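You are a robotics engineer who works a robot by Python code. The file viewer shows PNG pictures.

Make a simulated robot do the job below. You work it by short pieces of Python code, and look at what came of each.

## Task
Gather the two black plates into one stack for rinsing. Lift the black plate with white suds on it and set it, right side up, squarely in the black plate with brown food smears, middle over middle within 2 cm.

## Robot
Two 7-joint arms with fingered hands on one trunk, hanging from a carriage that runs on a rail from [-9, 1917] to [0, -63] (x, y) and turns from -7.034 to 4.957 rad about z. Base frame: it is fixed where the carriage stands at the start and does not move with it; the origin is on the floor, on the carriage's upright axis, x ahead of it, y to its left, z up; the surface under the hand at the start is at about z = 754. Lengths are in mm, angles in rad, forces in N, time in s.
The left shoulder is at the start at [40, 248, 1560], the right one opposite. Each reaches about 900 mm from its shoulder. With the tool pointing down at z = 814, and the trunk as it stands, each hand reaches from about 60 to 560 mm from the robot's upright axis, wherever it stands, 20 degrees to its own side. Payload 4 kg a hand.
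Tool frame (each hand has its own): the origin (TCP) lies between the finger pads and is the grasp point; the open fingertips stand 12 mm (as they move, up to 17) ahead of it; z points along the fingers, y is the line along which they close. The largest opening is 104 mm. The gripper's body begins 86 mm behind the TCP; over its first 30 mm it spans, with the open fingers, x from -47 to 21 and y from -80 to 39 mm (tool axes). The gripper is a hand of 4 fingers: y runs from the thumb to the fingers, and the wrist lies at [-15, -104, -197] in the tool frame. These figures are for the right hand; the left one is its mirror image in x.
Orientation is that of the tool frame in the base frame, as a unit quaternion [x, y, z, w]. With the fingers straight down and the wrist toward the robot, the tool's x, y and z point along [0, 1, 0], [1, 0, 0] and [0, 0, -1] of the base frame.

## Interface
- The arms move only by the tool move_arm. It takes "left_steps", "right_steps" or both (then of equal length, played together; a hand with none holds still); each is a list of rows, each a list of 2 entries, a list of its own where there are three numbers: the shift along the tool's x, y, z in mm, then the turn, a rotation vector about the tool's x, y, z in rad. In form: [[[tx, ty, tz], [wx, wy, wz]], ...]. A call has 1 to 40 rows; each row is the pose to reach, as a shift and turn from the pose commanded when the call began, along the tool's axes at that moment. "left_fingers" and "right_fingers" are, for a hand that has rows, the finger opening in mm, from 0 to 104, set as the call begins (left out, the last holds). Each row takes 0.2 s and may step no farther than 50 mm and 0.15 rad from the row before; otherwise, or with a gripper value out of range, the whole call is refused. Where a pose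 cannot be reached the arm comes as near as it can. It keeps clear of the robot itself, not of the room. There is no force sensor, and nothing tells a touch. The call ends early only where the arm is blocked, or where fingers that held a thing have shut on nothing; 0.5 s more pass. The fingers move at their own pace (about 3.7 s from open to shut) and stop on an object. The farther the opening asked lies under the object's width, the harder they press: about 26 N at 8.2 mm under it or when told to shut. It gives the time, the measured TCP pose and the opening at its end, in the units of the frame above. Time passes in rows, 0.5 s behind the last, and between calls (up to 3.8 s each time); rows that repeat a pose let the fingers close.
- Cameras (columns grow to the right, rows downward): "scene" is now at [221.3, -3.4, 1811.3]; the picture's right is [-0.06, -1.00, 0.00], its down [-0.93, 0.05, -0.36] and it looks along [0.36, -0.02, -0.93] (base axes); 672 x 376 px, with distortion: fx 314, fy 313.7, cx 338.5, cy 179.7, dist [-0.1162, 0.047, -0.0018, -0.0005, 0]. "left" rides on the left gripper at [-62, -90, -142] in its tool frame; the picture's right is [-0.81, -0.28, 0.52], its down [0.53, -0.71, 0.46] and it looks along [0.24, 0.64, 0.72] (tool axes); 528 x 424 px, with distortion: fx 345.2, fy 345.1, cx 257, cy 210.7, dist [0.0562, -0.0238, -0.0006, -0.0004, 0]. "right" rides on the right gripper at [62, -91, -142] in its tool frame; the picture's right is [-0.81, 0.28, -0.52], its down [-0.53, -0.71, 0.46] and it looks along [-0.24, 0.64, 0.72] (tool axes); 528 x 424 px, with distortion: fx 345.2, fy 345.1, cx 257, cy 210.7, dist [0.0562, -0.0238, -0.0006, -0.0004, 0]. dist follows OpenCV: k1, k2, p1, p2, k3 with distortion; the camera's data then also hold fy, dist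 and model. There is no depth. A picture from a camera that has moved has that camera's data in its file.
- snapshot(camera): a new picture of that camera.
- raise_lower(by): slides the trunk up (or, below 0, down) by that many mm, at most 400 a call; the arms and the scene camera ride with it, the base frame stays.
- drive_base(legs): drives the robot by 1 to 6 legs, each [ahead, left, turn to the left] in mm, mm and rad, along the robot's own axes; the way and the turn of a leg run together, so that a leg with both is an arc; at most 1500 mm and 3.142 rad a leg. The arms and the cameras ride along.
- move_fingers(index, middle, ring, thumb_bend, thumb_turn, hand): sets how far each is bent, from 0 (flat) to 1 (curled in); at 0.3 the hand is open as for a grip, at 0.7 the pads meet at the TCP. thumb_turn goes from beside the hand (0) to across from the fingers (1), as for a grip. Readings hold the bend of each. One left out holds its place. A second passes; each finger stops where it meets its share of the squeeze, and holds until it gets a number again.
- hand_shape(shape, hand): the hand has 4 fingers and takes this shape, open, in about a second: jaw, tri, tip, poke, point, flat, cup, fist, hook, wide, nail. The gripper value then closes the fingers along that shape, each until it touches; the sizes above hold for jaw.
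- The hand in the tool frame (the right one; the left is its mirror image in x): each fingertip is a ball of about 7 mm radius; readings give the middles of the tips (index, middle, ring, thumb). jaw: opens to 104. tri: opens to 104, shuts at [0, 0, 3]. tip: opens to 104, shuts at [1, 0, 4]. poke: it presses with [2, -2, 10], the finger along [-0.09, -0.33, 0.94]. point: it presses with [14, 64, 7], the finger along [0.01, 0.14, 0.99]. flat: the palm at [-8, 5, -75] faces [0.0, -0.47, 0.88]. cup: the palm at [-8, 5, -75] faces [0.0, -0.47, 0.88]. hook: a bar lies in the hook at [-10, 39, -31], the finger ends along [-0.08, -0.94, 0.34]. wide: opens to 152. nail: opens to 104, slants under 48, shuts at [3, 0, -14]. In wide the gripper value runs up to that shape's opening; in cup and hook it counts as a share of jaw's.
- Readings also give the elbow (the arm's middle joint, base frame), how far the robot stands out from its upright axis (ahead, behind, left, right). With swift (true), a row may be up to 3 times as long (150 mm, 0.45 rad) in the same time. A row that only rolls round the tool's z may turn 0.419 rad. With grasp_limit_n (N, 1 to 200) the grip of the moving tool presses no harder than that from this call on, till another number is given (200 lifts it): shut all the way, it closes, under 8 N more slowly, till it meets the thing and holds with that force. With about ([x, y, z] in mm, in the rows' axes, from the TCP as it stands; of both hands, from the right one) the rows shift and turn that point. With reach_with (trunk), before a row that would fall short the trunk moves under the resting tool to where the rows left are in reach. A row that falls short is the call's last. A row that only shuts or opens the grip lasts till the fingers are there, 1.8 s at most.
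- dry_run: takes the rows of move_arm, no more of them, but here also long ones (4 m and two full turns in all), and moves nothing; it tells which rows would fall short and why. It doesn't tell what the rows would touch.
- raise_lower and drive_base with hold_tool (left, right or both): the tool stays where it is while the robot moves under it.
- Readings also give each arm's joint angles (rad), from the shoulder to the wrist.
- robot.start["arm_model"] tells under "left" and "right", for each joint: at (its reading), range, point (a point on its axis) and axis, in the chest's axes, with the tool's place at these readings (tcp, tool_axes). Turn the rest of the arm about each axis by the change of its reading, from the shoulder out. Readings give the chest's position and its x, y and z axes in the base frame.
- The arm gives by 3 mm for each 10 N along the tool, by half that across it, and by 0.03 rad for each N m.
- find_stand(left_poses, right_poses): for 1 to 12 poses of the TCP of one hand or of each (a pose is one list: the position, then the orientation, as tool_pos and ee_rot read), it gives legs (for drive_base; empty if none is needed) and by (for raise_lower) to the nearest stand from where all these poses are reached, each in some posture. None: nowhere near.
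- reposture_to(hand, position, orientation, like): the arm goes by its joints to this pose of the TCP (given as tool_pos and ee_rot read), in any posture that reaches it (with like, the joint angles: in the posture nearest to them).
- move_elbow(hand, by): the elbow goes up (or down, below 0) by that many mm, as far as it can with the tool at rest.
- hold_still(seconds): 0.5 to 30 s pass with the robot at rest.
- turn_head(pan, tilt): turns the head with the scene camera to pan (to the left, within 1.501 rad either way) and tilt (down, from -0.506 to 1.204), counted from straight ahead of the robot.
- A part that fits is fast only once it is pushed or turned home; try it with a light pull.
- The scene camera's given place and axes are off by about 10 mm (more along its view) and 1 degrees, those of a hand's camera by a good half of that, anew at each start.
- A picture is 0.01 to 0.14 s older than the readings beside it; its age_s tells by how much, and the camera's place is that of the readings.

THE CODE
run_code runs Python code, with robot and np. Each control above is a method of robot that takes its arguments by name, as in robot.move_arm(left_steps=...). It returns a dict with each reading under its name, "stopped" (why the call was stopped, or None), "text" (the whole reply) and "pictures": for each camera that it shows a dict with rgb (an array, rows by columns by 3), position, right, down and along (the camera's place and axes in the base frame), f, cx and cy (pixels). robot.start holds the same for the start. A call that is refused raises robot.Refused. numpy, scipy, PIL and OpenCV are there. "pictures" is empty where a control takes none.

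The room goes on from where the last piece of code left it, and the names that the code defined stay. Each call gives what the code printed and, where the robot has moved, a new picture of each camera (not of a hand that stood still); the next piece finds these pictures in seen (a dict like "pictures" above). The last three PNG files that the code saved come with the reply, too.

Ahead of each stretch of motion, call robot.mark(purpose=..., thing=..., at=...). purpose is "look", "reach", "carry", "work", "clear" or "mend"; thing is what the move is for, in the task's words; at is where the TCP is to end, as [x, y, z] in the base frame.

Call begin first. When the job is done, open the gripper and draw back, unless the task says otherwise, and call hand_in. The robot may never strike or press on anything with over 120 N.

Request:
begin()

```text
The code runs in /workdir/runs/start0.
clock: 0.0
left_tool_pos: [487.4, 106.4, 967.0]
left_ee_rot: [0.707, 0.707, 0.0, 0.0]
left_gripper_width: 103.4
left_shape: jaw
left_bend: [0.3, 0.3, 0.3, 0.3, 0.97]
left_fingertips: [[-6.2, 57.8, 2.5], [11.3, 59.9, 4.5], [27.6, 60.3, -0.5], [0.4, -58.7, 2.0]]
left_joint angles: [0.148, 0.305, -0.738, 1.491, -0.157, -0.932, 0.874]
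left_elbow: [108.4, 326.9, 1250.1]
right_tool_pos: [439.7, -355.4, 963.8]
right_ee_rot: [0.707, 0.707, 0.0, 0.0]
right_gripper_width: 103.7
right_shape: jaw
right_bend: [0.3, 0.3, 0.3, 0.3, 0.97]
right_fingertips: [[6.3, 58.0, 3.3], [-11.3, 59.1, 3.8], [-28.4, 59.2, -0.4], [0.6, -58.8, 2.4]]
right_joint angles: [-0.133, 0.785, -0.45, 1.62, 0.267, -0.599, 0.648]
right_elbow: [36.2, -469.8, 1319.2]
trunk travel left (down, up): [-682.0, 81.0]
robot x, y, heading: [2.0, -0.8, -0.002]
stands out: [563.0, 94.0, 407.0, 549.0]
chest position: [0.6, 0.6, 1559.3]
chest axes: [[1.0, 0.0, 0.0], [0.0, 1.0, 0.0], [0.0, 0.0, 1.0]]
head pan, tilt: [-0.056, 1.201]
at 0 s; pictures: scene, right, left
```

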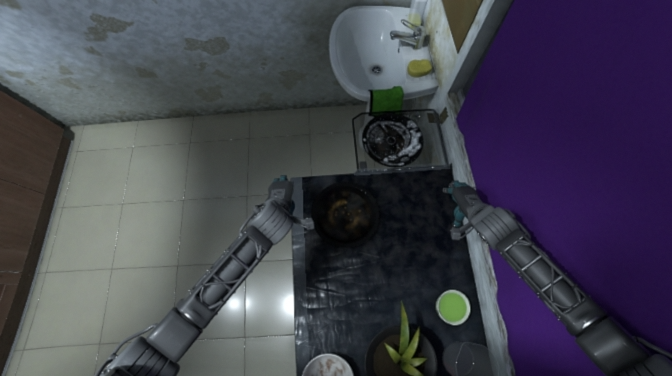

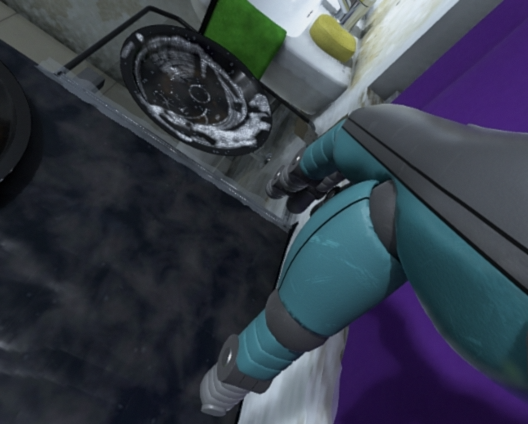

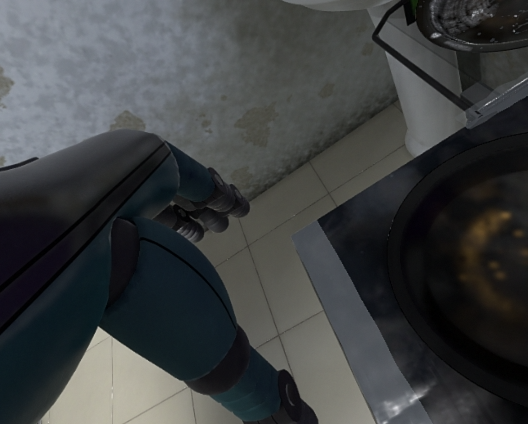

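```python
import cv2, pickle
from PIL import Image
S=robot.start
print(S.keys())
P=S['pictures']
for k,v in P.items():
    print(k,{a:(b if a!='rgb' else b.shape) for a,b in v.items()})
print(S['arm_model'])
def crop(p,box,s,name,gam=1.0):
    im=p['rgb'][box[1]:box[3],box[0]:box[2]]
    im=(255*(im/255.)**gam).astype(np.uint8)
    im=cv2.resize(im,None,fx=s,fy=s,interpolation=cv2.INTER_CUBIC)
    Image.fromarray(im).save(name)
crop(P['scene'],(280,70,500,270),5,'a.png',0.7)
crop(P['right'],(0,0,360,260),3,'b.png',0.7)
crop(P['left'],(0,0,528,424),2,'c.png',0.6)
```

```text
dict_keys(['stopped', 'text', 'clock', 'left_tool_pos', 'left_ee_rot', 'left_gripper_width', 'left_shape', 'left_bend', 'left_fingertips', 'left_joint angles', 'left_elbow', 'right_tool_pos', 'right_ee_rot', 'right_gripper_width', 'right_shape', 'right_bend', 'right_fingertips', 'right_joint angles', 'right_elbow', 'trunk travel left (down, up)', 'robot x, y, heading', 'stands out', 'chest position', 'chest axes', 'head pan, tilt', 'pictures', 'arm_model'])
scene {'position': array([ 221.3,   -3.4, 1811.3]), 'right': array([-0.0551, -0.9985,  0.    ]), 'down': array([-0.9306,  0.0514, -0.3624]), 'along': array([ 0.3618, -0.02  , -0.932 ]), 'f': 314.0, 'cx': 338.5, 'cy': 179.7, 'fy': 313.7, 'dist': array([-0.1162,  0.047 , -0.0018, -0.0005,  0.    ]), 'model': 'radial', 'age_s': 0.024, 'rgb': (376, 672, 3)}
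right {'position': array([ 349.1, -293.5, 1106. ]), 'right': array([ 0.2767, -0.81  ,  0.517 ]), 'down': array([-0.7127, -0.5339, -0.4551]), 'along': array([ 0.6447, -0.2426, -0.725 ]), 'f': 345.2, 'cx': 257.0, 'cy': 210.7, 'fy': 345.1, 'dist': array([ 0.0562, -0.0238, -0.0006, -0.0004,  0.    ]), 'model': 'radial', 'age_s': 0.04, 'rgb': (424, 528, 3)}
left {'position': array([ 395.9,   45.1, 1109.9]), 'right': array([-0.2732, -0.81  , -0.5189]), 'down': array([-0.7131,  0.5326, -0.4559]), 'along': array([ 0.6456,  0.2456, -0.7231]), 'f': 345.2, 'cx': 257.0, 'cy': 210.7, 'fy': 345.1, 'dist': array([ 0.0562, -0.0238, -0.0006, -0.0004,  0.    ]), 'model': 'radial', 'age_s': 0.041, 'rgb': (424, 528, 3)}
{'left': {'at': [0.14835, 0.30631, -0.7381, 1.49069, -0.15621, -0.93166, 0.87354], 'range': [[-1.15192, 2.96706], [-0.40143, 2.56563], [-2.56563, 2.56563], [0.03491, 2.51327], [-2.86234, 2.86234], [-2.00713, 2.00713], [-3.00197, 3.00197]], 'point': [[40.0, 176.5, 0.0], [40.0, 248.3, 0.0], [53.7, 277.6, -91.8], [109.2, 326.4, -308.8], [198.3, 268.0, -356.2], [382.5, 120.9, -396.0], [415.5, 120.9, -439.9]], 'axis': [[0.0, -1.0, 0.0], [0.989, 0.0, 0.1479], [-0.141, -0.3015, 0.943], [-0.6325, -0.7053, -0.3201], [-0.7705, 0.6154, 0.1664], [-0.6124, -0.642, -0.4613], [-0.6016, 0.0, 0.7988]], 'slides': [False, False, False, False, False, False, False], 'tcp': [486.8, 105.9, -593.2], 'tool_axes': [[0.0001, 1.0, 0.0001], [1.0, -0.0001, -0.0002], [-0.0002, 0.0001, -1.0]]}, 'right': {'at': [-0.13265, 0.78627, -0.4496, 1.61879, 0.26773, -0.59865, 0.64822], 'range': [[-1.15192, 2.96706], [-0.40143, 2.56563], [-2.56563, 2.56563], [0.03491, 2.51327], [-2.86234, 2.86234], [-2.00713, 2.00713], [-3.00197, 3.00197]], 'point': [[40.0, -176.5, 0.0], [40.0, -248.3, 0.0], [30.9, -317.2, -68.1], [35.9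, -468.5, -240.3], [130.5, -451.4, -306.2], [335.0, -370.0, -399.4], [368.1, -370.0, -443.4]], 'axis': [[0.0, -1.0, 0.0], [-0.9912, 0.0, 0.1322], [-0.0934, -0.7077, -0.7003], [0.515, -0.6363, 0.5743], [0.8556, 0.3407, -0.3898], [0.4828, -0.7967, 0.3634], [0.6016, 0.0002, -0.7988]], 'slides': [False, False, False, False, False, False, False], 'tcp': [439.4, -355.0, -596.7], 'tool_axes': [[-0.0006, 1.0, -0.0002], [1.0, 0.0006, -0.0003], [-0.0003, -0.0002, -1.0]]}}
at 0 s; pictures: a.png, b.png, c.png
```

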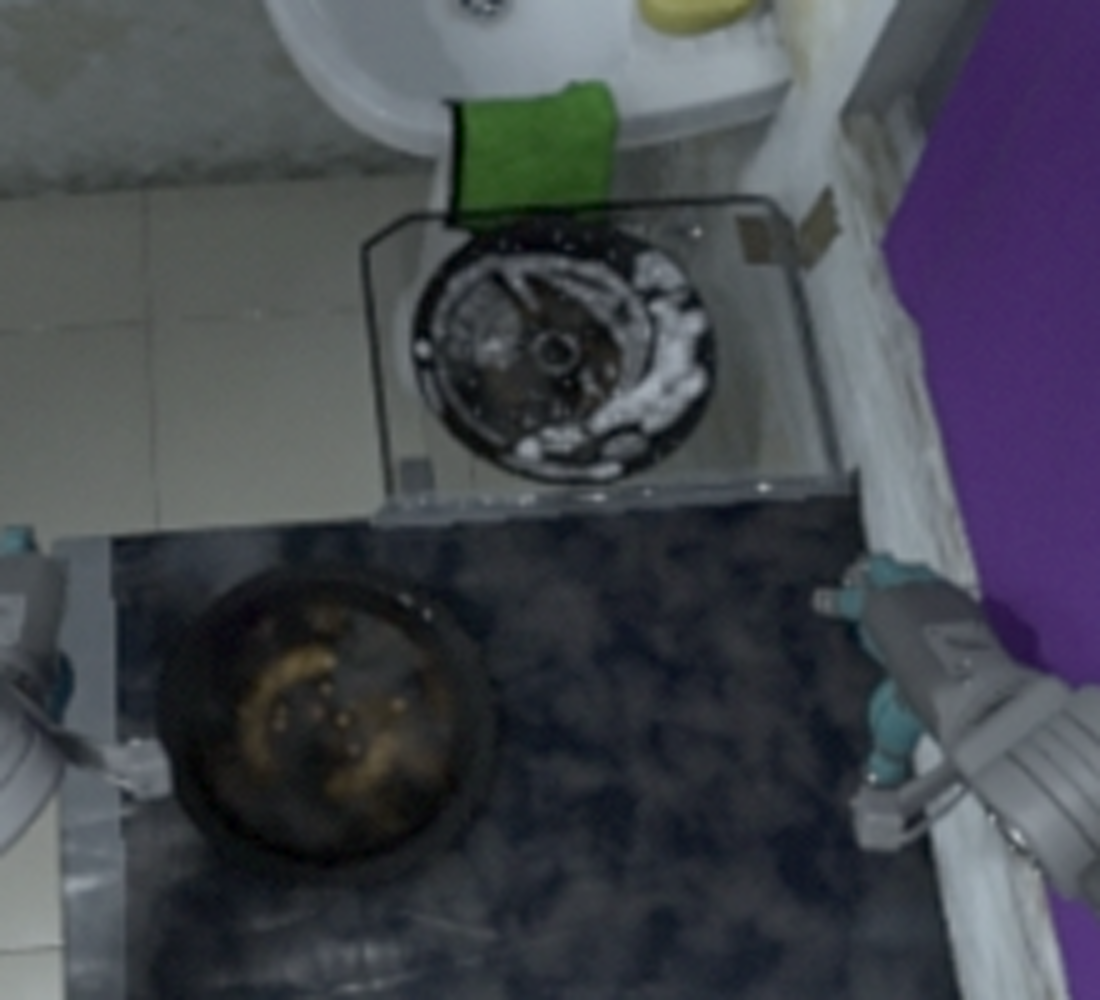

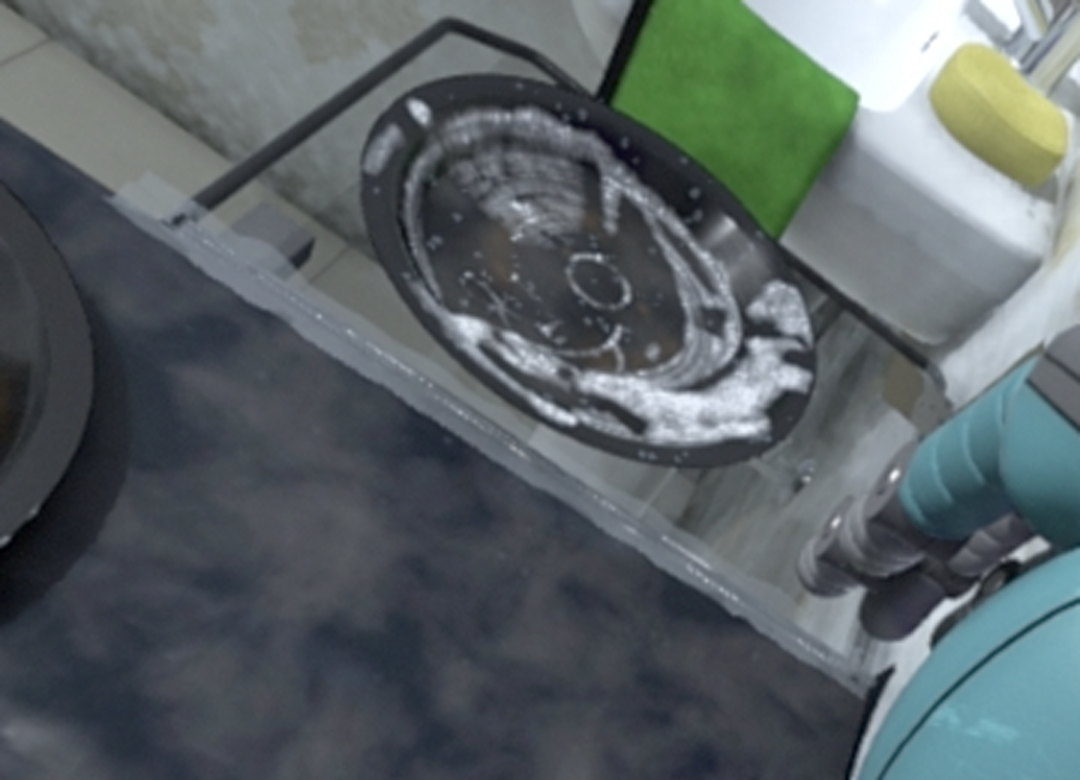

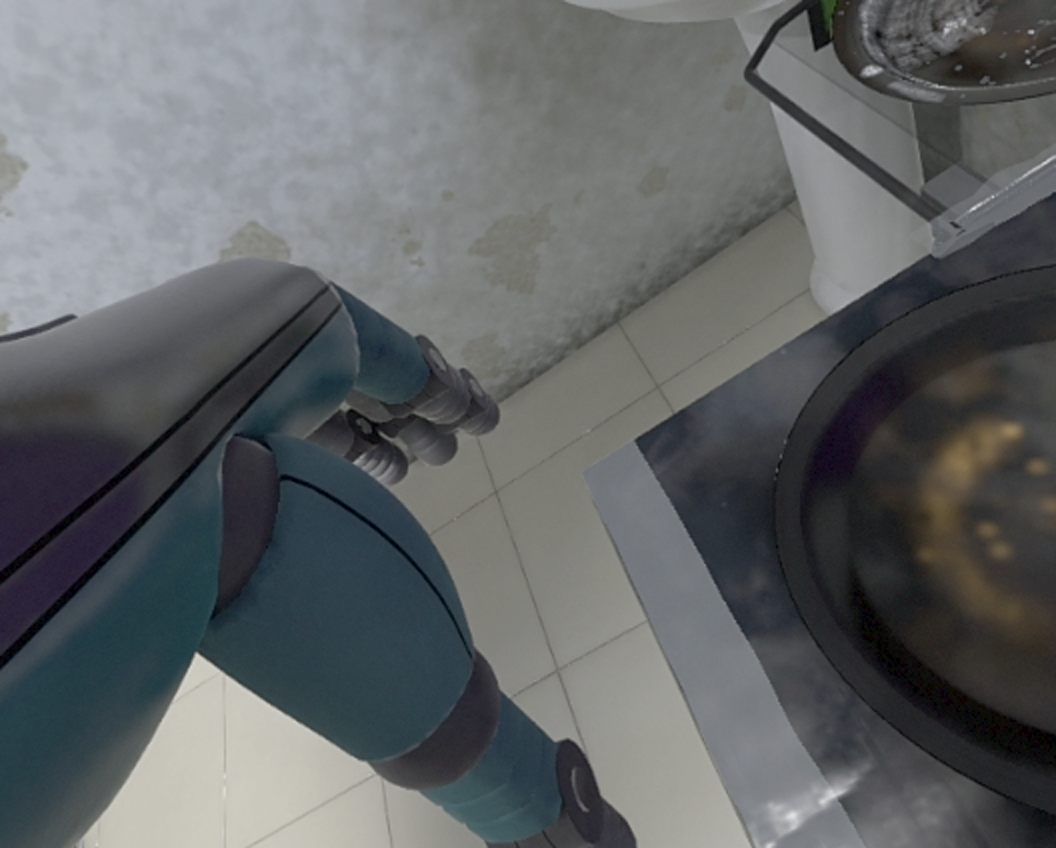

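```python
from scipy.optimize import least_squares
from scipy.spatial.transform import Rotation as Rot
def K(p): return np.array([[p['f'],0,p['cx']],[0,p['fy'],p['cy']],[0,0,1.]])
def Rc(p): return np.array([p['right'],p['down'],p['along']]).T
def rays(p,uv):
    uv=np.array(uv,float).reshape(-1,1,2)
    n=cv2.undistortPointsIter(uv,K(p),np.array(p['dist']),None,None,(3,100,1e-10)).reshape(-1,2)
    d=np.c_[n,np.ones(len(n))]@Rc(p).T
    return d/np.linalg.norm(d,axis=1)[:,None]
def onz(p,uv,z):
    d=rays(p,uv);o=np.array(p['position']);return o+d*((z-o[2])/d[:,2])[:,None]
def proj(p,X):
    X=np.array(X,float).reshape(-1,3)
    c=(X-p['position'])@Rc(p)
    return cv2.projectPoints(c,np.zeros(3),np.zeros(3),K(p),np.array(p['dist']))[0].reshape(-1,2)
def tri(obs):
    A=np.zeros((3,3));b=np.zeros(3)
    for p,uv in obs:
        d=rays(p,[uv])[0];M=np.eye(3)-np.outer(d,d);A+=M;b+=M@p['position']
    X=np.linalg.solve(A,b)
    return X.round(1),[ (proj(p,X)[0]-uv).round(1) for p,uv in obs]
def sa(x,y): return np.array([280+(x+.5)/5-.5,70+(y+.5)/5-.5])
def sb(x,y): return np.array([(x+.5)/3-.5,(y+.5)/3-.5])
def sc(x,y): return np.array([(x+.5)/2-.5,(y+.5)/2-.5])
sc0,r0,l0=P['scene'],P['right'],P['left']
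print('ring',tri([(sc0,sa(556,352)),(r0,sb(599,281))]))
print('blob',tri([(sc0,sa(424,349)),(r0,sb(419,110)),(l0,sc(872,72))]))
print('blob',tri([(r0,sb(419,110)),(l0,sc(872,72))]))
print('corner',tri([(sc0,sa(365,250)),(r0,sb(447,24)),(l0,sc(750,75))]))
print('corner',tri([(r0,sb(447,24)),(l0,sc(750,75))]))
print('counter corner',tri([(sc0,sa(110,538)),(l0,sc(637,440))]))
print('counter corner',tri([(sc0,sa(55,541)),(l0,sc(584,473))]))
print('tape corner',tri([(sc0,sa(372,522)),(l0,sc(935,257)),(r0,sb(108,200))]))
crop(sc0,(350,100,440,180),12,'a.png',0.7)
crop(r0,(110,10,290,170),6,'b.png',0.7)
crop(sc0,(300,170,400,260),11,'c.png',0.5)
```

```text
ring (array([ 790.7, -245.6,  752.4]), [array([ 2.6, -1.6]), array([-7.7, -0.6])])
blob (array([ 784.4, -142.9,  773. ]), [array([ 3., -1.]), array([-8.2,  1.2]), array([-4.9, -1.1])])
blob (array([ 788. , -149.1,  772.1]), [array([-2.9,  3.7]), array([-1.8, -5. ])])
corner (array([ 889.5, -107.9,  749.3]), [array([ 3. , -1.3]), array([-7.9,  1.1]), array([-3.6, -0.9])])
corner (array([ 896.4, -114.2,  747.2]), [array([-2.6,  3.5]), array([-1.7, -4.4])])
counter corner (array([656.2, 103.1, 737.1]), [array([ 1.6, -0.2]), array([-3.6,  2.6])])
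counter corner (array([661. , 146. , 727.9]), [array([ 1.3, -0.5]), array([-2.5,  2.9])])
tape corner (array([653.9, -92.5, 750.8]), [array([ 2.3, -0.6]), array([-6.8, -1.4]), array([-7.7,  2. ])])
at 0 s; pictures: a.png, b.png, c.png
```

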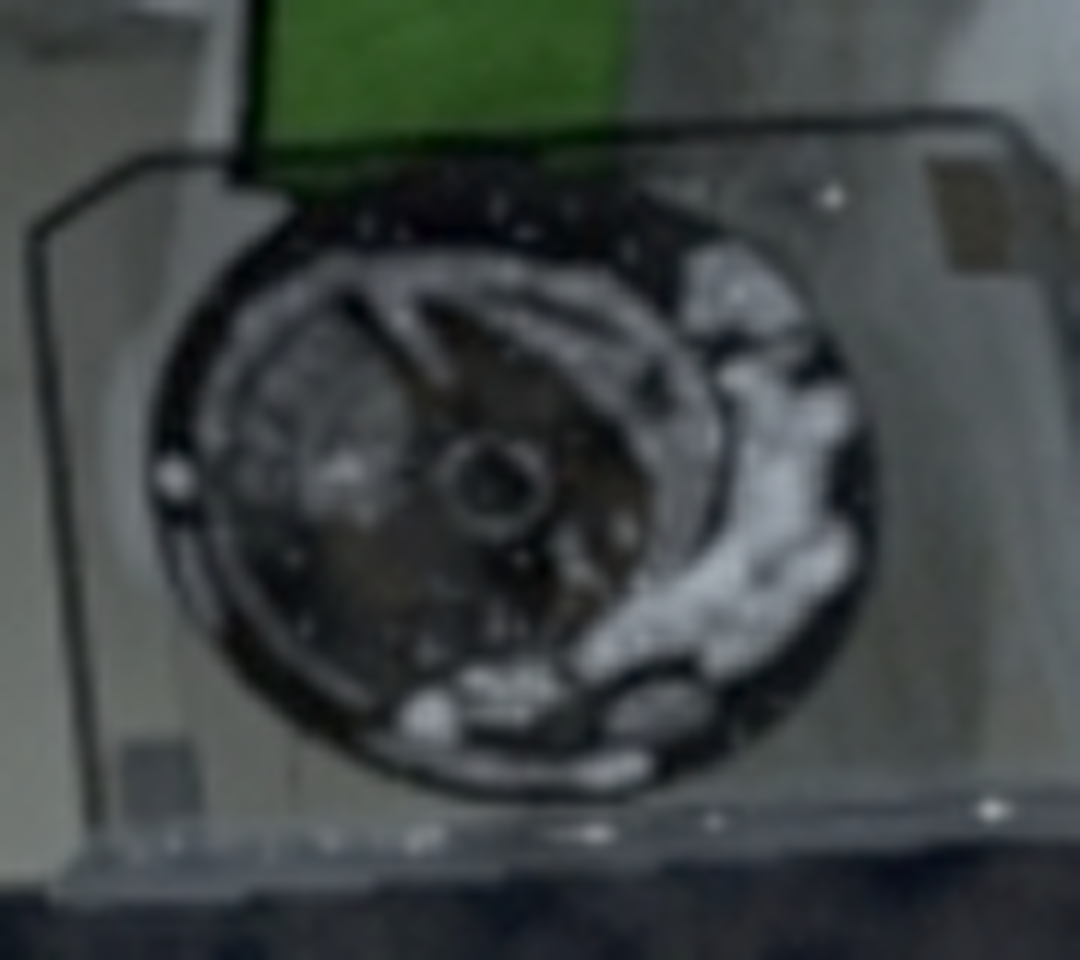

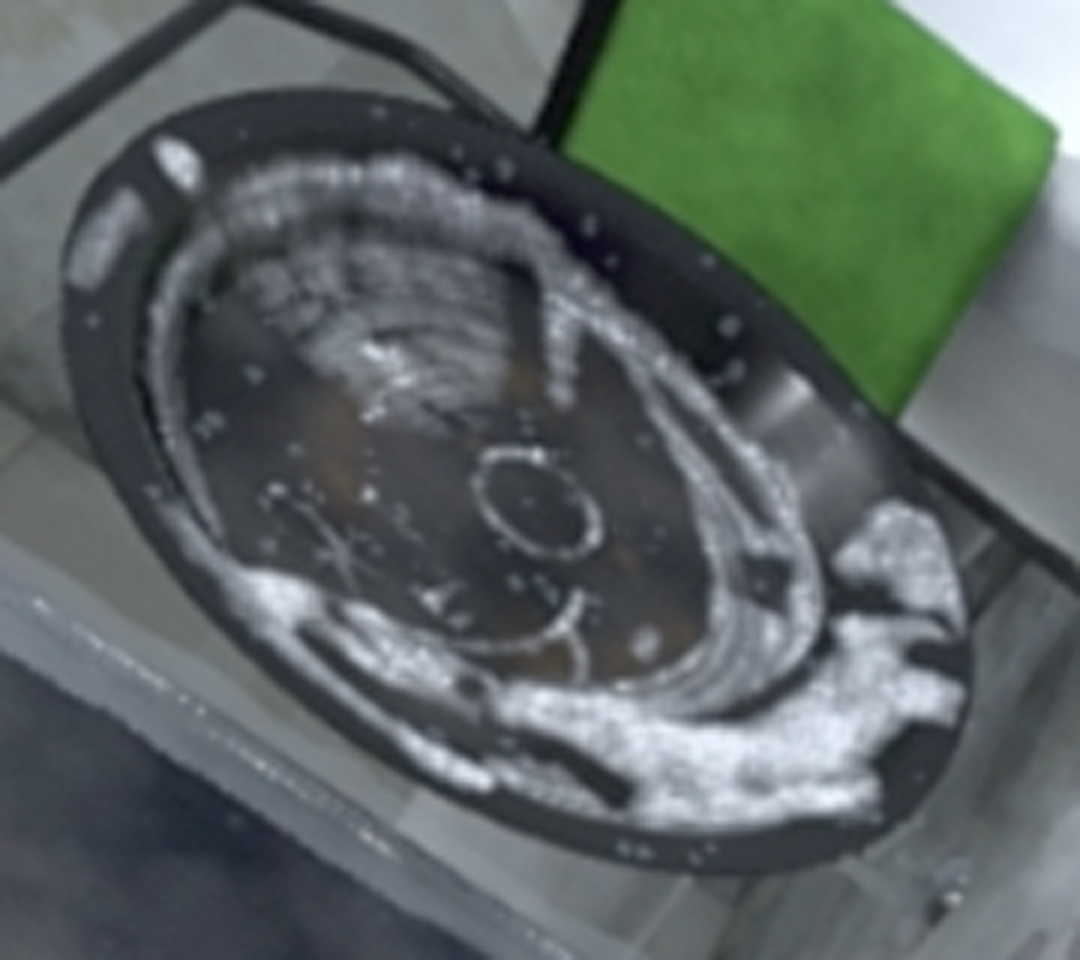

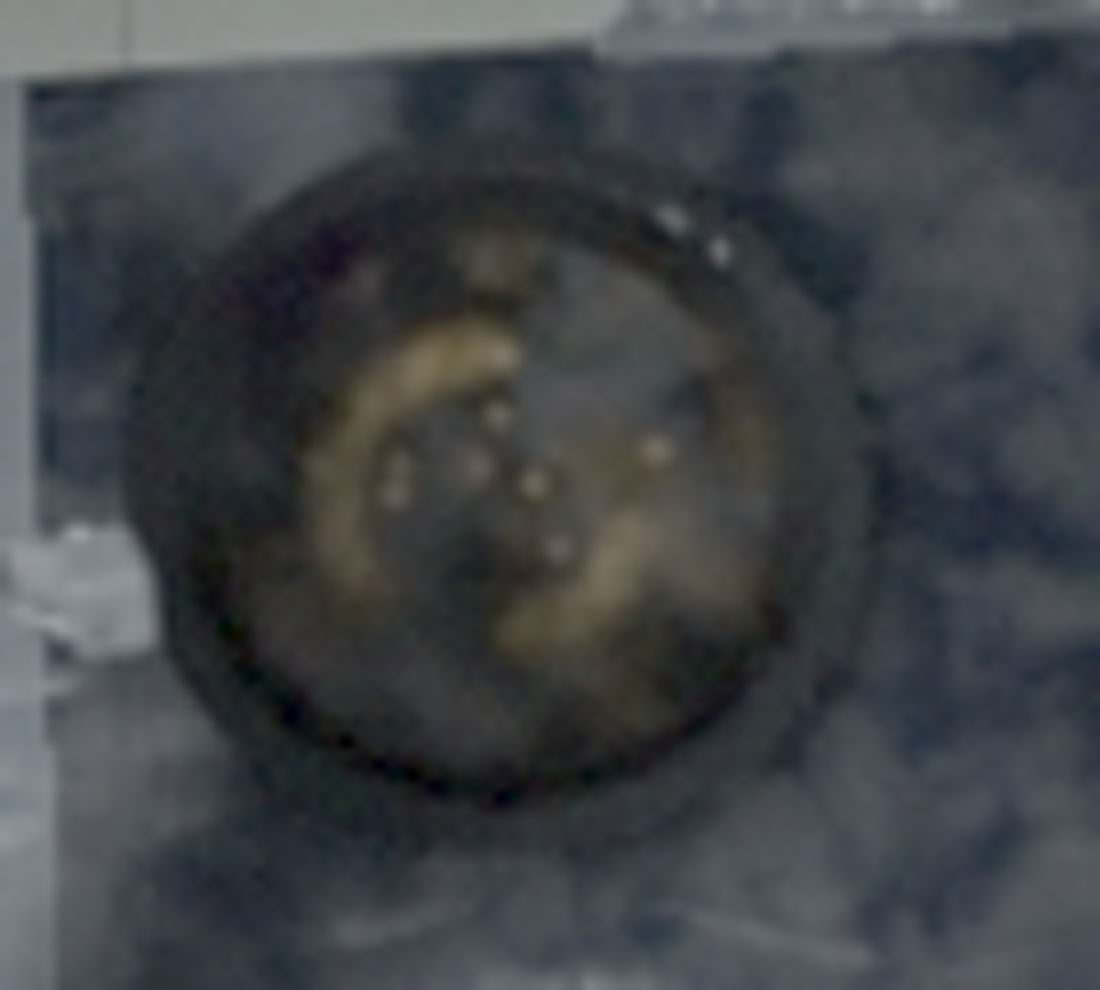

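```python
def un(box,s,pts): 
    pts=np.array(pts,float).reshape(-1,2);return np.array(box[:2])+(pts+.5)/s-.5
A_s=un((350,100),12,[(150,440),(165,360),(225,265),(160,540),(215,645),(290,725),(400,785),(540,805),(680,785),(790,715),(860,610),(880,500),(855,385),(790,275),(700,212),(620,180)])
A_r=un((110,10),6,[(60,310),(72,220),(120,152),(200,105),(320,86),(430,102),(620,183),(720,252),(820,345),(935,490),(968,600),(970,700),(930,790),(850,850),(730,875),(600,857),(450,797),(320,715),(200,600),(120,490),(75,390)])
A_l=un((0,0),2,[(832,25),(838,58),(865,85),(910,100),(960,105),(1010,103),(1050,97)])
B_s=un((300,170),11,[(125,450),(150,340),(230,235),(340,168),(480,138),(620,158),(740,220),(840,340),(875,480),(850,630),(760,765),(640,835),(500,850),(350,815),(230,730),(175,650)])
B_l=un((0,0),2,[(1050,266),(980,280),(900,316),(835,368),(795,425),(776,500),(785,580),(820,650),(880,717),(960,772),(1045,811)])
B_r=un((0,0),3,[(5,184),(45,232),(78,292),(94,360),(88,420),(60,480),(10,545)])
for n,p,u in [('As',sc0,A_s),('Ar',r0,A_r),('Al',l0,A_l),('Bs',sc0,B_s),('Bl',l0,B_l),('Br',r0,B_r)]:
  for z in (770,780,790):
    X=onz(p,u,z)
    r=least_squares(lambda c:np.hypot(X[:,0]-c[0],X[:,1]-c[1])-c[2],[X[:,0].mean(),X[:,1].mean(),100])
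    print(n,z,r.x.round(1),np.std(r.fun).round(2))
crop(r0,(170,130,400,424),4,'a.png',0.7)
crop(sc0,(420,160,520,250),10,'b.png',0.8)
crop(l0,(370,110,528,424),4,'c.png',0.5)
```

```text
As 770 [ 780.2 -238.5  115.9] 0.8
As 780 [ 774.8 -236.3  114.8] 0.79
As 790 [ 769.4 -234.   113.7] 0.79
Ar 770 [ 798.3 -257.9  121.6] 1.04
Ar 780 [ 784.9 -259.   117.9] 1.01
Ar 790 [ 771.6 -260.1  114.3] 0.98
Al 770 [ 778.6 -262.2  123.7] 0.41
Al 780 [ 767.3 -253.2  120. ] 0.39
Al 790 [ 756.1 -244.1  116.4] 0.38
Bs 770 [501.2 -41.7 116.2] 1.81
Bs 780 [498.5 -41.3 115.1] 1.79
Bs 790 [495.8 -41.  114. ] 1.77
Bl 770 [494.  -54.6 119.6] 0.59
Bl 780 [491.1 -51.7 116.1] 0.57
Bl 790 [488.2 -48.8 112.6] 0.55
Br 770 [504.4 -43.6 128. ] 0.23
Br 780 [499.8 -51.  124.2] 0.23
Br 790 [495.2 -58.4 120.4] 0.22
at 0 s; pictures: a.png, b.png, c.png
```

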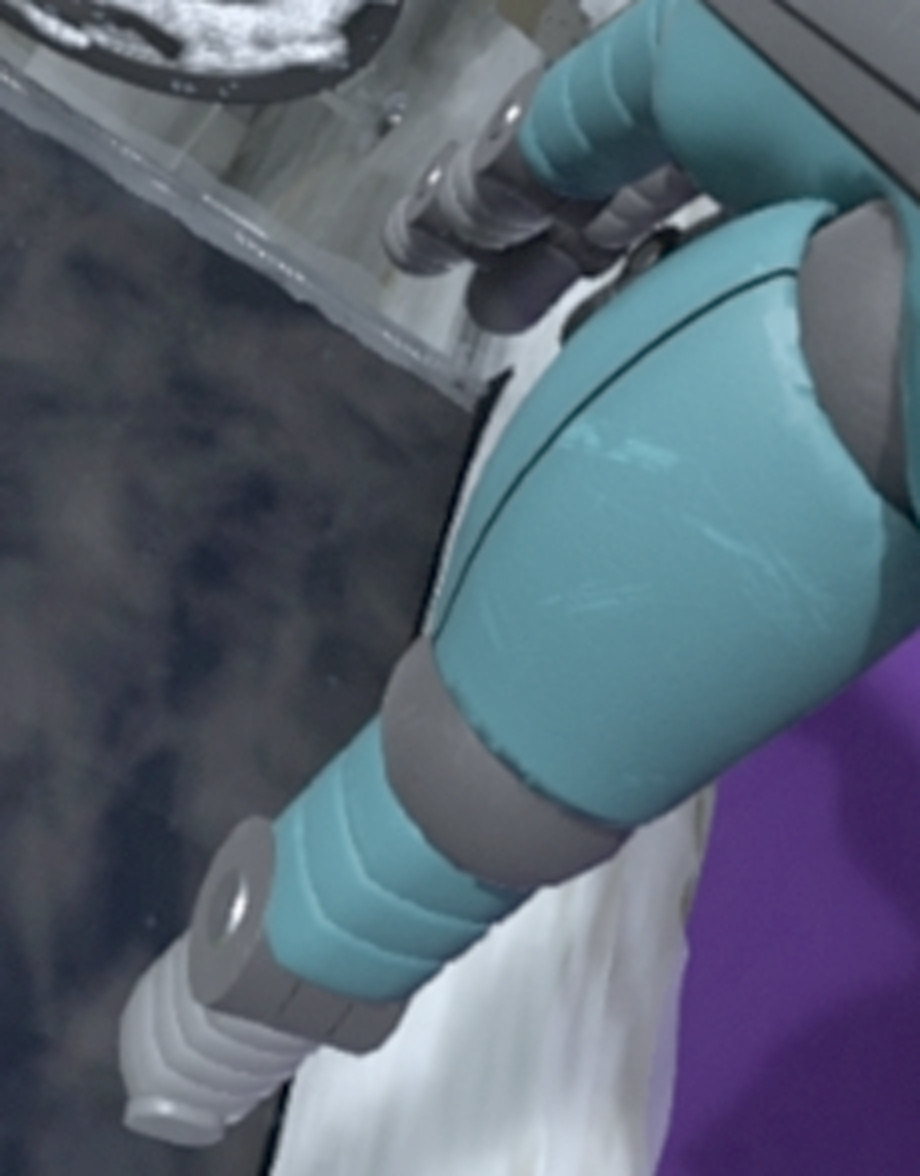

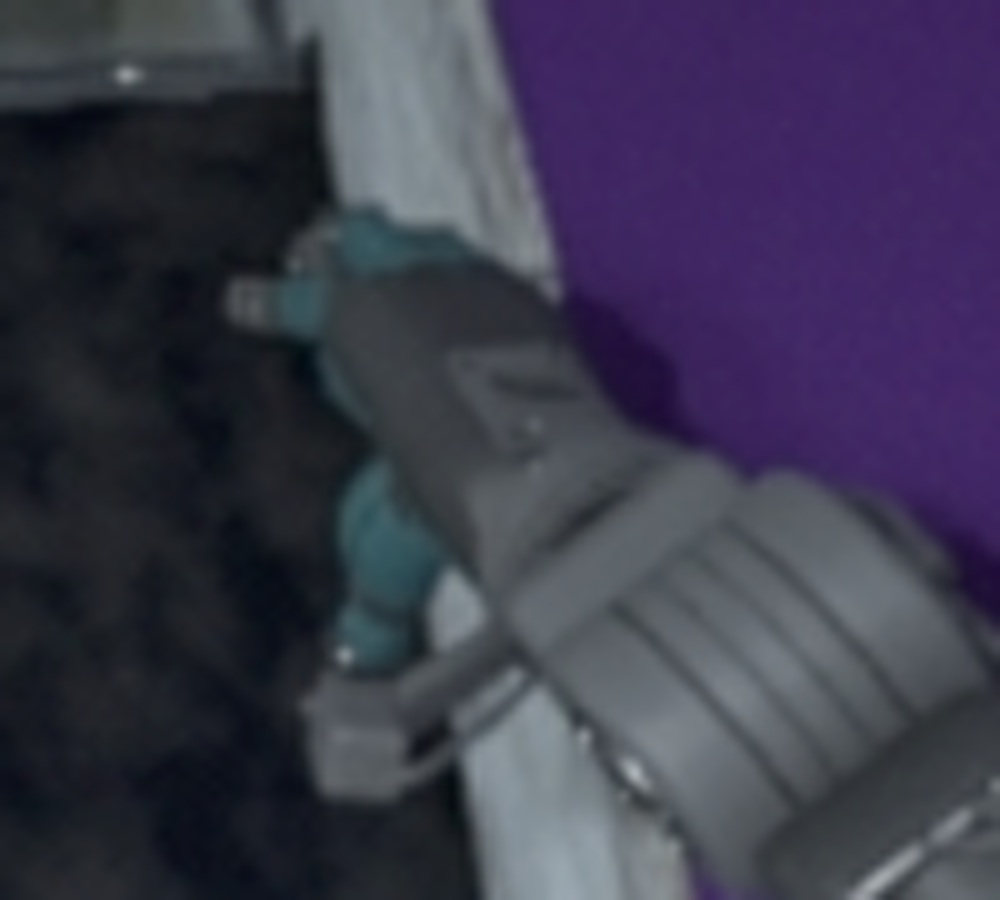

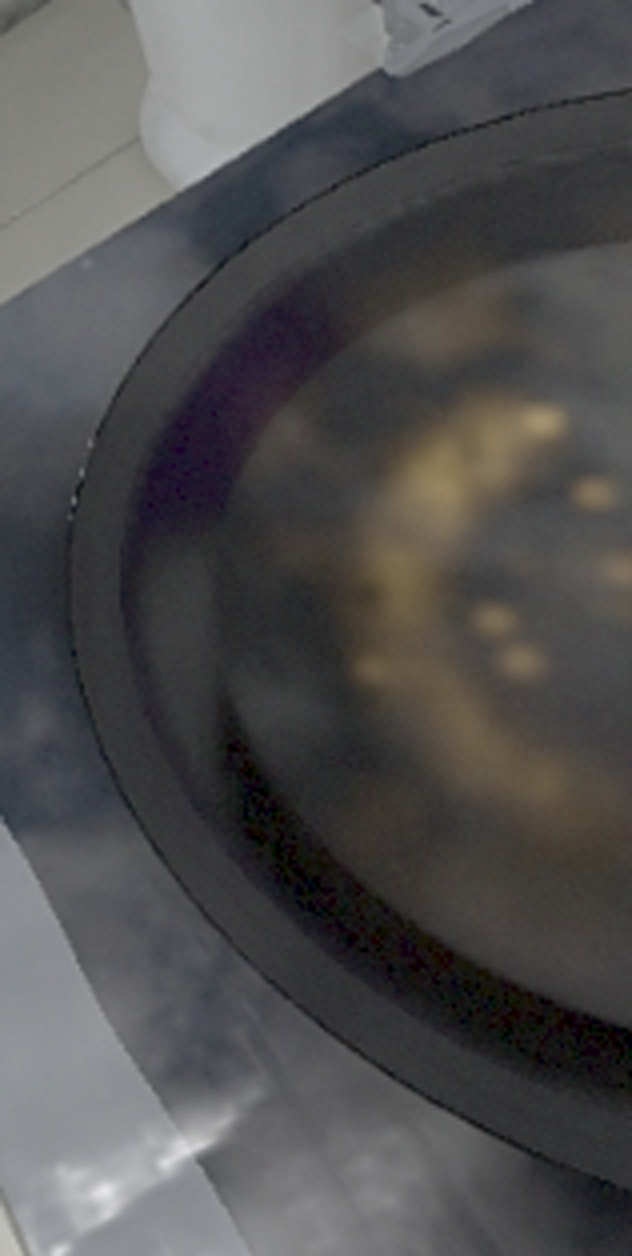

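```python
crop(sc0,(400,0,560,180),6,'a.png',0.8)
crop(r0,(280,0,528,240),4,'b.png',0.9)
crop(sc0,(280,260,560,376),5,'c.png',0.7)
for n,uv in [('cup',(453,307)),('pot',(402,358)),('leaf',(402,302)),('bowl',(328,372)),('glass',(466,362)),('cnt r far',(452,166)),('cnt r near',(490,370)),('cnt l near',(296,370))]:
    print(n,[onz(sc0,[uv],z)[0].round() for z in (754,850,950,1050)])
```

```text
cup [array([ 172., -370.,  754.]), array([ 176., -336.,  850.]), array([ 181., -302.,  950.]), array([ 186., -267., 1050.])]
pot [array([  35., -188.,  754.]), array([  52., -171.,  850.]), array([  70., -154.,  950.]), array([  87., -136., 1050.])]
leaf [array([ 200., -206.,  754.]), array([ 202., -188.,  850.]), array([ 204., -168.,  950.]), array([ 206., -149., 1050.])]
bowl [array([ 10.,  40., 754.]), array([ 29.,  36., 850.]), array([ 49.,  32., 950.]), array([  69.,   28., 1050.])]
glass [array([   7., -385.,  754.]), array([  27., -350.,  850.]), array([  47., -314.,  950.]), array([  67., -278., 1050.])]
cnt r far [array([ 663., -452.,  754.]), array([ 623., -411.,  850.]), array([ 581., -369.,  950.]), array([ 539., -327., 1050.])]
cnt r near [array([ -22., -456.,  754.]), array([   0., -415.,  850.]), array([  23., -372.,  950.]), array([  46., -330., 1050.])]
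cnt l near [array([ 20., 136., 754.]), array([ 38., 124., 850.]), array([ 58., 110., 950.]), array([  77.,   97., 1050.])]
at 0 s; pictures: a.png, b.png, c.png
```

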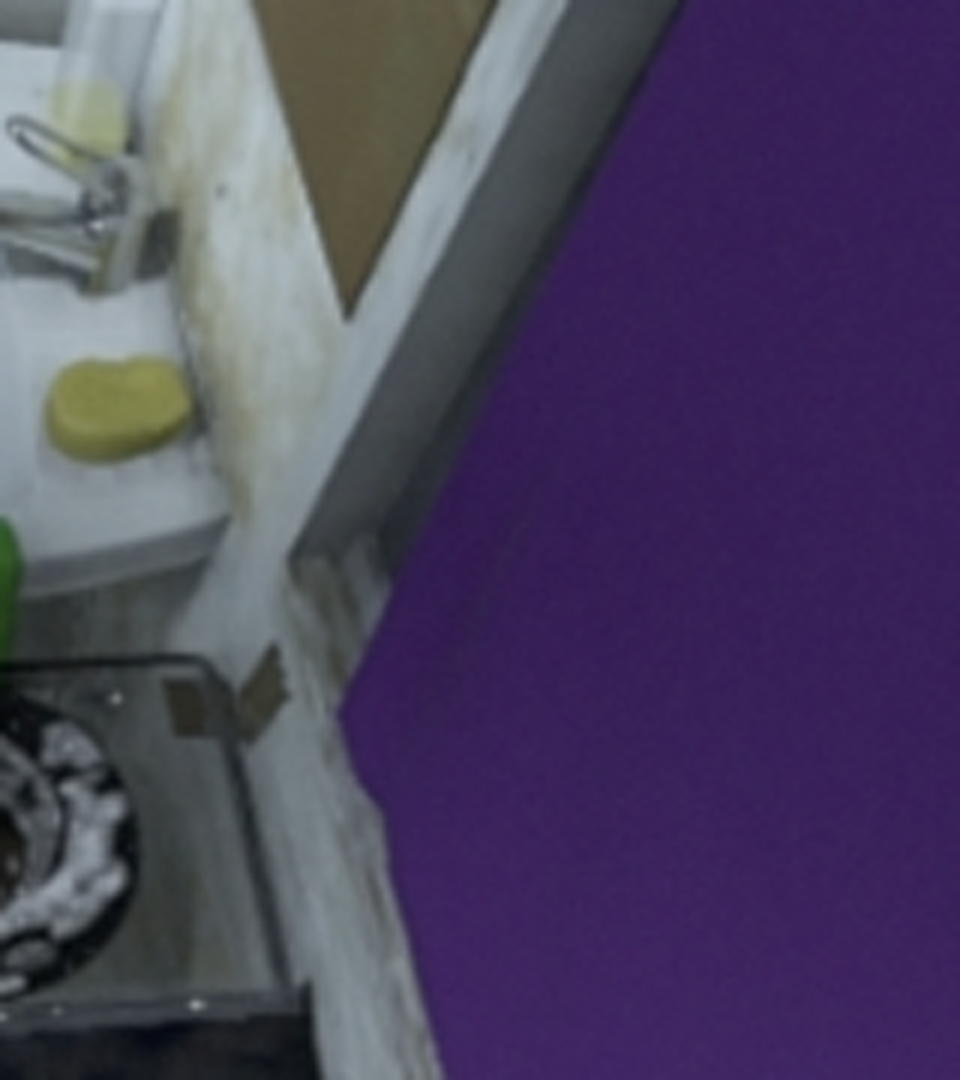

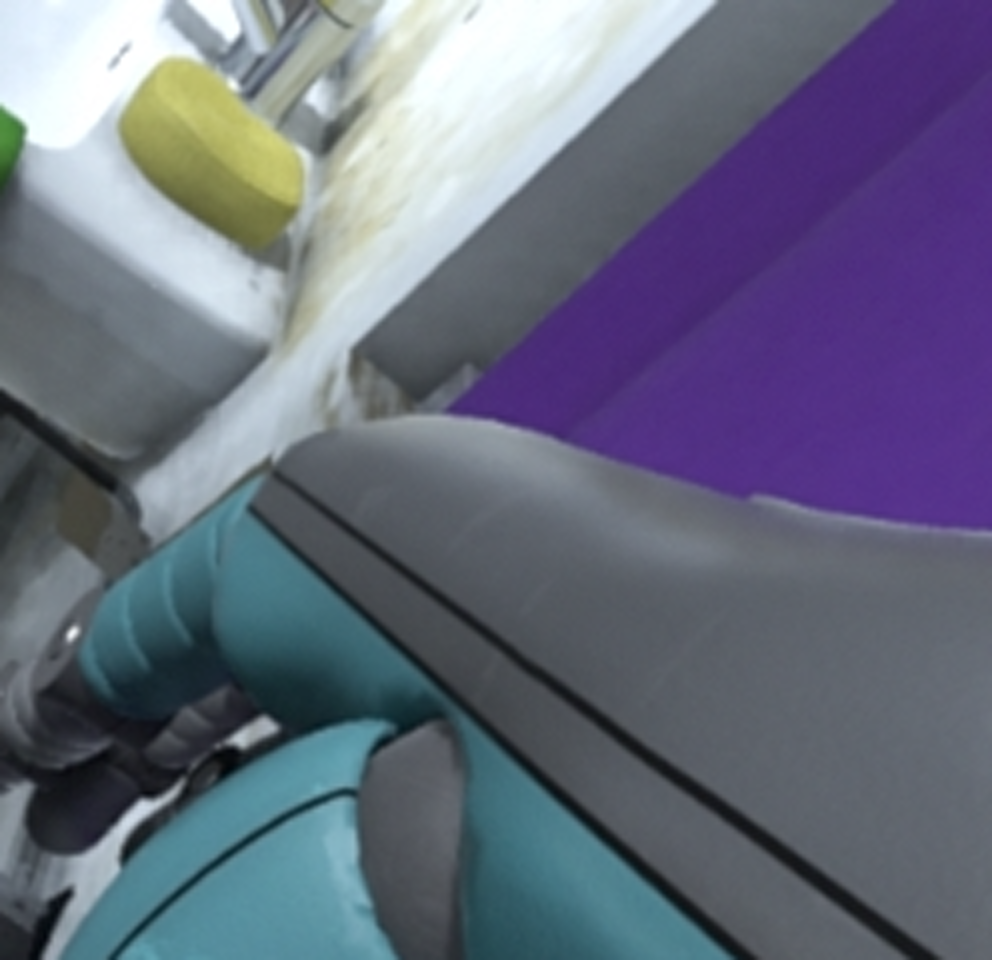

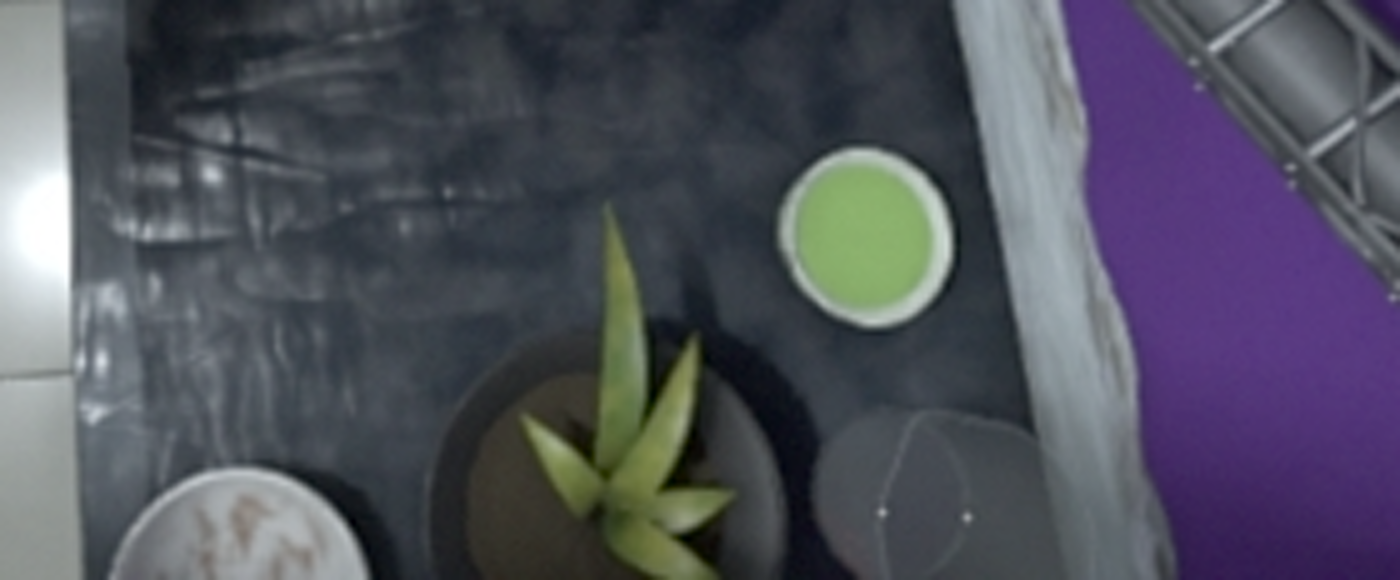

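```python
print('sill corner',tri([(sc0,un((400,0),6,[(292,558)])[0]),(r0,un((280,0),4,[(352,350)])[0])]))
# curtain far edge, vertical line
for a,b in [((345,712),(450,410)),((680,5),(890,3))]:
    d1=rays(sc0,un((400,0),6,[a]))[0];d2=rays(r0,un((280,0),4,[b]))[0]
    t=np.linalg.solve(np.c_[d1[:2],-d2[:2]],(r0['position']-sc0['position'])[:2]);print(sc0['position']+t[0]*d1)
AM=S['arm_model']
def fk(q,h='right'):
    m=AM[h];R=np.eye(3);t=np.zeros(3);pts=[]
    for i in range(7):
        p=np.array(m['point'][i]);a=np.array(m['axis'][i]);a=a/np.linalg.norm(a)
        pts.append(R@p+t)
        Ri=Rot.from_rotvec(a*(q[i]-m['at'][i])).as_matrix()
        t=R@(p-Ri@p)+t;R=R@Ri
    return R@np.array(m['tcp'])+t,R@np.array(m['tool_axes']).T,np.array(pts)
def fkw(q,st,h='right'):
    Rb=Rot.from_rotvec([0,0,st[3]]).as_matrix();p,R,pts=fk(q,h)
    return Rb@p+st[:3],Rb@R,pts@Rb.T+st[:3]
def ik(pos,R,st,q0,h='right',w=0.5):
    rg=np.array(AM[h]['range']);st=np.array(st,float)
    def f(q):
        p,Rq,_=fkw(q,st,h)
        return np.r_[p-pos,200*Rot.from_matrix(Rq@R.T).as_rotvec(),w*(q-q0)]
    r=least_squares(f,np.clip(q0,rg[:,0]+.021,rg[:,1]-.021),bounds=(rg[:,0]+.02,rg[:,1]-.02))
    return r.x,np.linalg.norm(r.fun[:6]),fkw(r.x,st,h)[2]
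def ori(psi,p,opt):
    psi,p=np.radians([psi,p])
    z=np.array([np.cos(psi)*np.cos(p),np.sin(psi)*np.cos(p),-np.sin(p)])
    y=np.array([np.cos(psi)*np.sin(p),np.sin(psi)*np.sin(p),np.cos(p)])*(1 if opt==1 else -1)
    return np.c_[np.cross(y,z),y,z]
A=np.array([777,-252.]);B=np.array([494,-50.])
q0=np.array(AM['right']['at'])
np.set_printoptions(suppress=True,precision=2,linewidth=170)
for opt,p,psis in [(1,42,(10,)),(2,32,(15,-15,-40))]:
  for psi in psis:
    for st in [(0,0,1300,0.0),(0,0,1380,0.5),(0,60,1380,0.7)]:
      for nm,C in (('A',A),('B',B)):
        u=np.array([np.cos(np.radians(psi)),np.sin(np.radians(psi))])
        pos=np.r_[C-97*u,773]
        for s7 in ([0.6] if opt==1 else [-2.5,2.5]):
            qq=q0.copy();qq[6]=s7
            q,e,pts=ik(pos,ori(psi,p,opt),st,qq)
            print(opt,psi,st,nm,q,round(e,1),'elb',pts[3].round(),'wr',pts[5].round())
```

```text
sill corner (array([ 904.5, -457. ,  877.3]), [array([ 3.3, -0.3]), array([-6.7, -3.1])])
[ 836.98356734 -489.04687889  805.47261549]
[ 949.06126814 -525.30190632 1229.95390525]
1 10 (0, 0, 1300, 0.0) A [ 0.34  0.29 -0.37  0.83  0.15  0.4   0.24] 0.0 elb [ 171. -329. 1013.] wr [ 471. -321.  827.]
1 10 (0, 0, 1300, 0.0) B [-0.55 -0.11 -0.24  1.62 -0.    0.38 -0.22] 0.0 elb [-102. -205. 1010.] wr [ 188. -119.  827.]
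1 10 (0, 0, 1380, 0.5) A [-0.07  0.43  0.04  0.78  0.39  0.67  0.16] 0.0 elb [ 229. -314. 1084.] wr [ 471. -321.  827.]
1 10 (0, 0, 1380, 0.5) B [-0.15  0.58 -1.15  1.39 -1.47 -1.43  2.34] 0.0 elb [ 200. -349. 1095.] wr [ 188. -119.  827.]
1 10 (0, 60, 1380, 0.7) A [-0.29  0.53  0.18  0.7   0.51  0.82  0.28] 0.0 elb [ 262. -266. 1106.] wr [ 471. -321.  827.]
1 10 (0, 60, 1380, 0.7) B [-0.36  0.69 -1.05  1.42 -1.42 -1.59  2.5 ] 0.0 elb [ 249. -299. 1125.] wr [ 188. -119.  827.]
2 15 (0, 0, 1300, 0.0) A [ 0.82  0.53 -1.17  0.95  0.99 -0.83 -2.98] 0.0 elb [ 264. -389. 1109.] wr [ 571. -292.  966.]
2 15 (0, 0, 1300, 0.0) A [ 0.54  0.25 -0.33  0.95  0.44 -1.07  2.97] 0.0 elb [ 228. -319. 1043.] wr [ 571. -292.  966.]
2 15 (0, 0, 1300, 0.0) B [-0.03  0.39 -0.81  1.89  0.03 -1.28 -2.52] 0.0 elb [  52. -351.  991.] wr [288. -90. 966.]
2 15 (0, 0, 1300, 0.0) B [-0.42 -0.31 -0.24  1.89 -0.32 -1.17  2.98] 0.0 elb [ -58. -141. 1008.] wr [288. -90. 966.]
2 15 (0, 0, 1380, 0.5) A [ 0.01  0.86 -0.39  1.19  0.85 -0.68 -2.9 ] 0.0 elb [ 294. -393. 1159.] wr [ 571. -292.  966.]
2 15 (0, 0, 1380, 0.5) A [-0.04  0.46  0.22  1.19  0.53 -0.92  2.98] 0.0 elb [ 243. -320. 1091.] wr [ 571. -292.  966.]
2 15 (0, 0, 1380, 0.5) B [-0.44  0.52 -0.5   1.88 -0.11 -1.02 -2.15] 0.0 elb [ 140. -377. 1107.] wr [288. -90. 966.]
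2 15 (0, 0, 1380, 0.5) B [-0.58 -0.38  0.21  1.89 -0.12 -0.87  2.98] 9.8 elb [ -25. -165. 1110.] wr [ 291. -102.  966.]
2 15 (0, 60, 1380, 0.7) A [-0.48  1.04 -0.15  1.2   1.2  -0.44 -2.98] 0.0 elb [ 331. -350. 1218.] wr [ 571. -292.  966.]
2 15 (0, 60, 1380, 0.7) A [-0.43  0.66  0.35  1.2   0.9  -0.75  2.98] 0.0 elb [ 265. -312. 1140.] wr [ 571. -292.  966.]
2 15 (0, 60, 1380, 0.7) B [-0.82  0.52 -0.18  1.97 -0.13 -0.84 -2.09] 0.0 elb [ 148. -345. 1165.] wr [288. -90. 966.]
2 15 (0, 60, 1380, 0.7) B [-0.72 -0.38  0.41  1.97  0.07 -0.8   2.98] 2.0 elb [ -19. -137. 1132.] wr [289. -92. 966.]
2 -15 (0, 0, 1300, 0.0) A [ 0.63  0.15 -0.57  0.88  0.22 -1.1  -2.48] 0.0 elb [ 252. -281. 1055.] wr [ 579. -183.  966.]
2 -15 (0, 0, 1300, 0.0) A [ 0.65 -0.38  0.72  0.92 -0.57 -0.98  2.98] 27.8 elb [ 246. -146. 1069.] wr [ 576. -218.  964.]
2 -15 (0, 0, 1300, 0.0) B [-0.03  0.03 -0.8   1.68 -0.33 -1.46 -2.07] 0.0 elb [  51. -235.  974.] wr [296.  19. 966.]
2 -15 (0, 0, 1300, 0.0) B [-0.5  -0.38 -0.18  1.88 -0.15 -0.97  2.98] 97.1 elb [ -77. -123. 1023.] wr [266. -96. 945.]
2 -15 (0, 0, 1380, 0.5) A [ 0.12  0.62 -0.32  1.2   0.36 -0.96 -2.2 ] 0.0 elb [ 294. -328. 1115.] wr [ 579. -183.  966.]
2 -15 (0, 0, 1380, 0.5) A [ 0.49 -0.25  1.16  1.2  -0.52 -0.88  2.98] 0.0 elb [ 272.  -75. 1103.] wr [ 579. -183.  966.]
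2 -15 (0, 0, 1380, 0.5) B [-0.28  0.2  -0.51  1.72 -0.33 -1.29 -1.75] 0.0 elb [ 124. -273. 1064.] wr [296.  19. 966.]
2 -15 (0, 0, 1380, 0.5) B [-0.57 -0.38  0.25  1.78  0.23 -0.66  2.98] 104.4 elb [ -22. -165. 1108.] wr [ 279. -110.  931.]
2 -15 (0, 60, 1380, 0.7) A [-0.31  0.84 -0.07  1.31  0.55 -0.81 -2.12] 0.0 elb [ 315. -312. 1162.] wr [ 579. -183.  966.]
2 -15 (0, 60, 1380, 0.7) A [ 0.23 -0.05  1.16  1.31 -0.18 -1.01  2.98] 0.0 elb [ 265.  -59. 1066.] wr [ 579. -183.  966.]
2 -15 (0, 60, 1380, 0.7) B [-0.58  0.3  -0.27  1.9  -0.29 -1.2  -1.69] 0.0 elb [ 136. -265. 1102.] wr [296.  19. 966.]
2 -15 (0, 60, 1380, 0.7) B [-0.69 -0.38  0.44  1.86  0.41 -0.63  2.98] 93.9 elb [ -13. -133. 1127.] wr [281. -97. 934.]
2 -40 (0, 0, 1300, 0.0) A [ 0.97 -0.15 -0.57  0.18  0.06 -0.93 -1.99] 8.4 elb [ 317. -182. 1141.] wr [ 616. -111.  969.]
2 -40 (0, 0, 1300, 0.0) A [ 1.38 -0.38  2.55  0.88 -1.74 -0.27  2.98] 67.4 elb [ 337. -144. 1216.] wr [ 574. -183.  957.]
2 -40 (0, 0, 1300, 0.0) B [ 0.12 -0.22 -0.77  1.34 -0.44 -1.55 -1.65] 0.0 elb [  98. -156.  993.] wr [344.  96. 966.]
2 -40 (0, 0, 1300, 0.0) B [-0.53 -0.38 -0.14  1.71  0.22 -0.53  2.98] 175.0 elb [ -85. -124. 1026.] wr [234. -86. 880.]
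2 -40 (0, 0, 1380, 0.5) A [ 0.38  0.42 -0.32  0.91  0.15 -1.1  -1.82] 0.0 elb [ 334. -240. 1111.] wr [ 627. -106.  966.]
2 -40 (0, 0, 1380, 0.5) A [ 1.27 -0.06  2.55  1.08 -1.52 -0.18  2.98] 23.9 elb [ 419.  -51. 1261.] wr [ 601. -127.  968.]
2 -40 (0, 0, 1380, 0.5) B [-0.07  0.02 -0.49  1.47 -0.38 -1.46 -1.4 ] 0.0 elb [ 156. -190. 1054.] wr [344.  96. 966.]
2 -40 (0, 0, 1380, 0.5) B [-0.49 -0.38  0.17  1.43  0.7  -0.01  2.98] 164.3 elb [  -2. -152. 1098.] wr [234. -50. 856.]
2 -40 (0, 60, 1380, 0.7) A [-0.01  0.67 -0.09  1.15  0.34 -1.07 -1.78] 0.0 elb [ 340. -238. 1123.] wr [ 627. -106.  966.]
2 -40 (0, 60, 1380, 0.7) A [ 1.13  0.08  2.33  1.15 -1.28 -0.4   2.98] 0.1 elb [ 437.   42. 1224.] wr [ 627. -106.  966.]
2 -40 (0, 60, 1380, 0.7) B [-0.34  0.16 -0.27  1.74 -0.31 -1.43 -1.38] 0.0 elb [ 158. -187. 1066.] wr [344.  96. 966.]
2 -40 (0, 60, 1380, 0.7) B [-0.63 -0.38  0.33  1.6   0.83 -0.07  2.98] 153.5 elb [  -2. -120. 1117.] wr [238. -45. 869.]
at 0 s; pictures: none, as the robot has not moved
```

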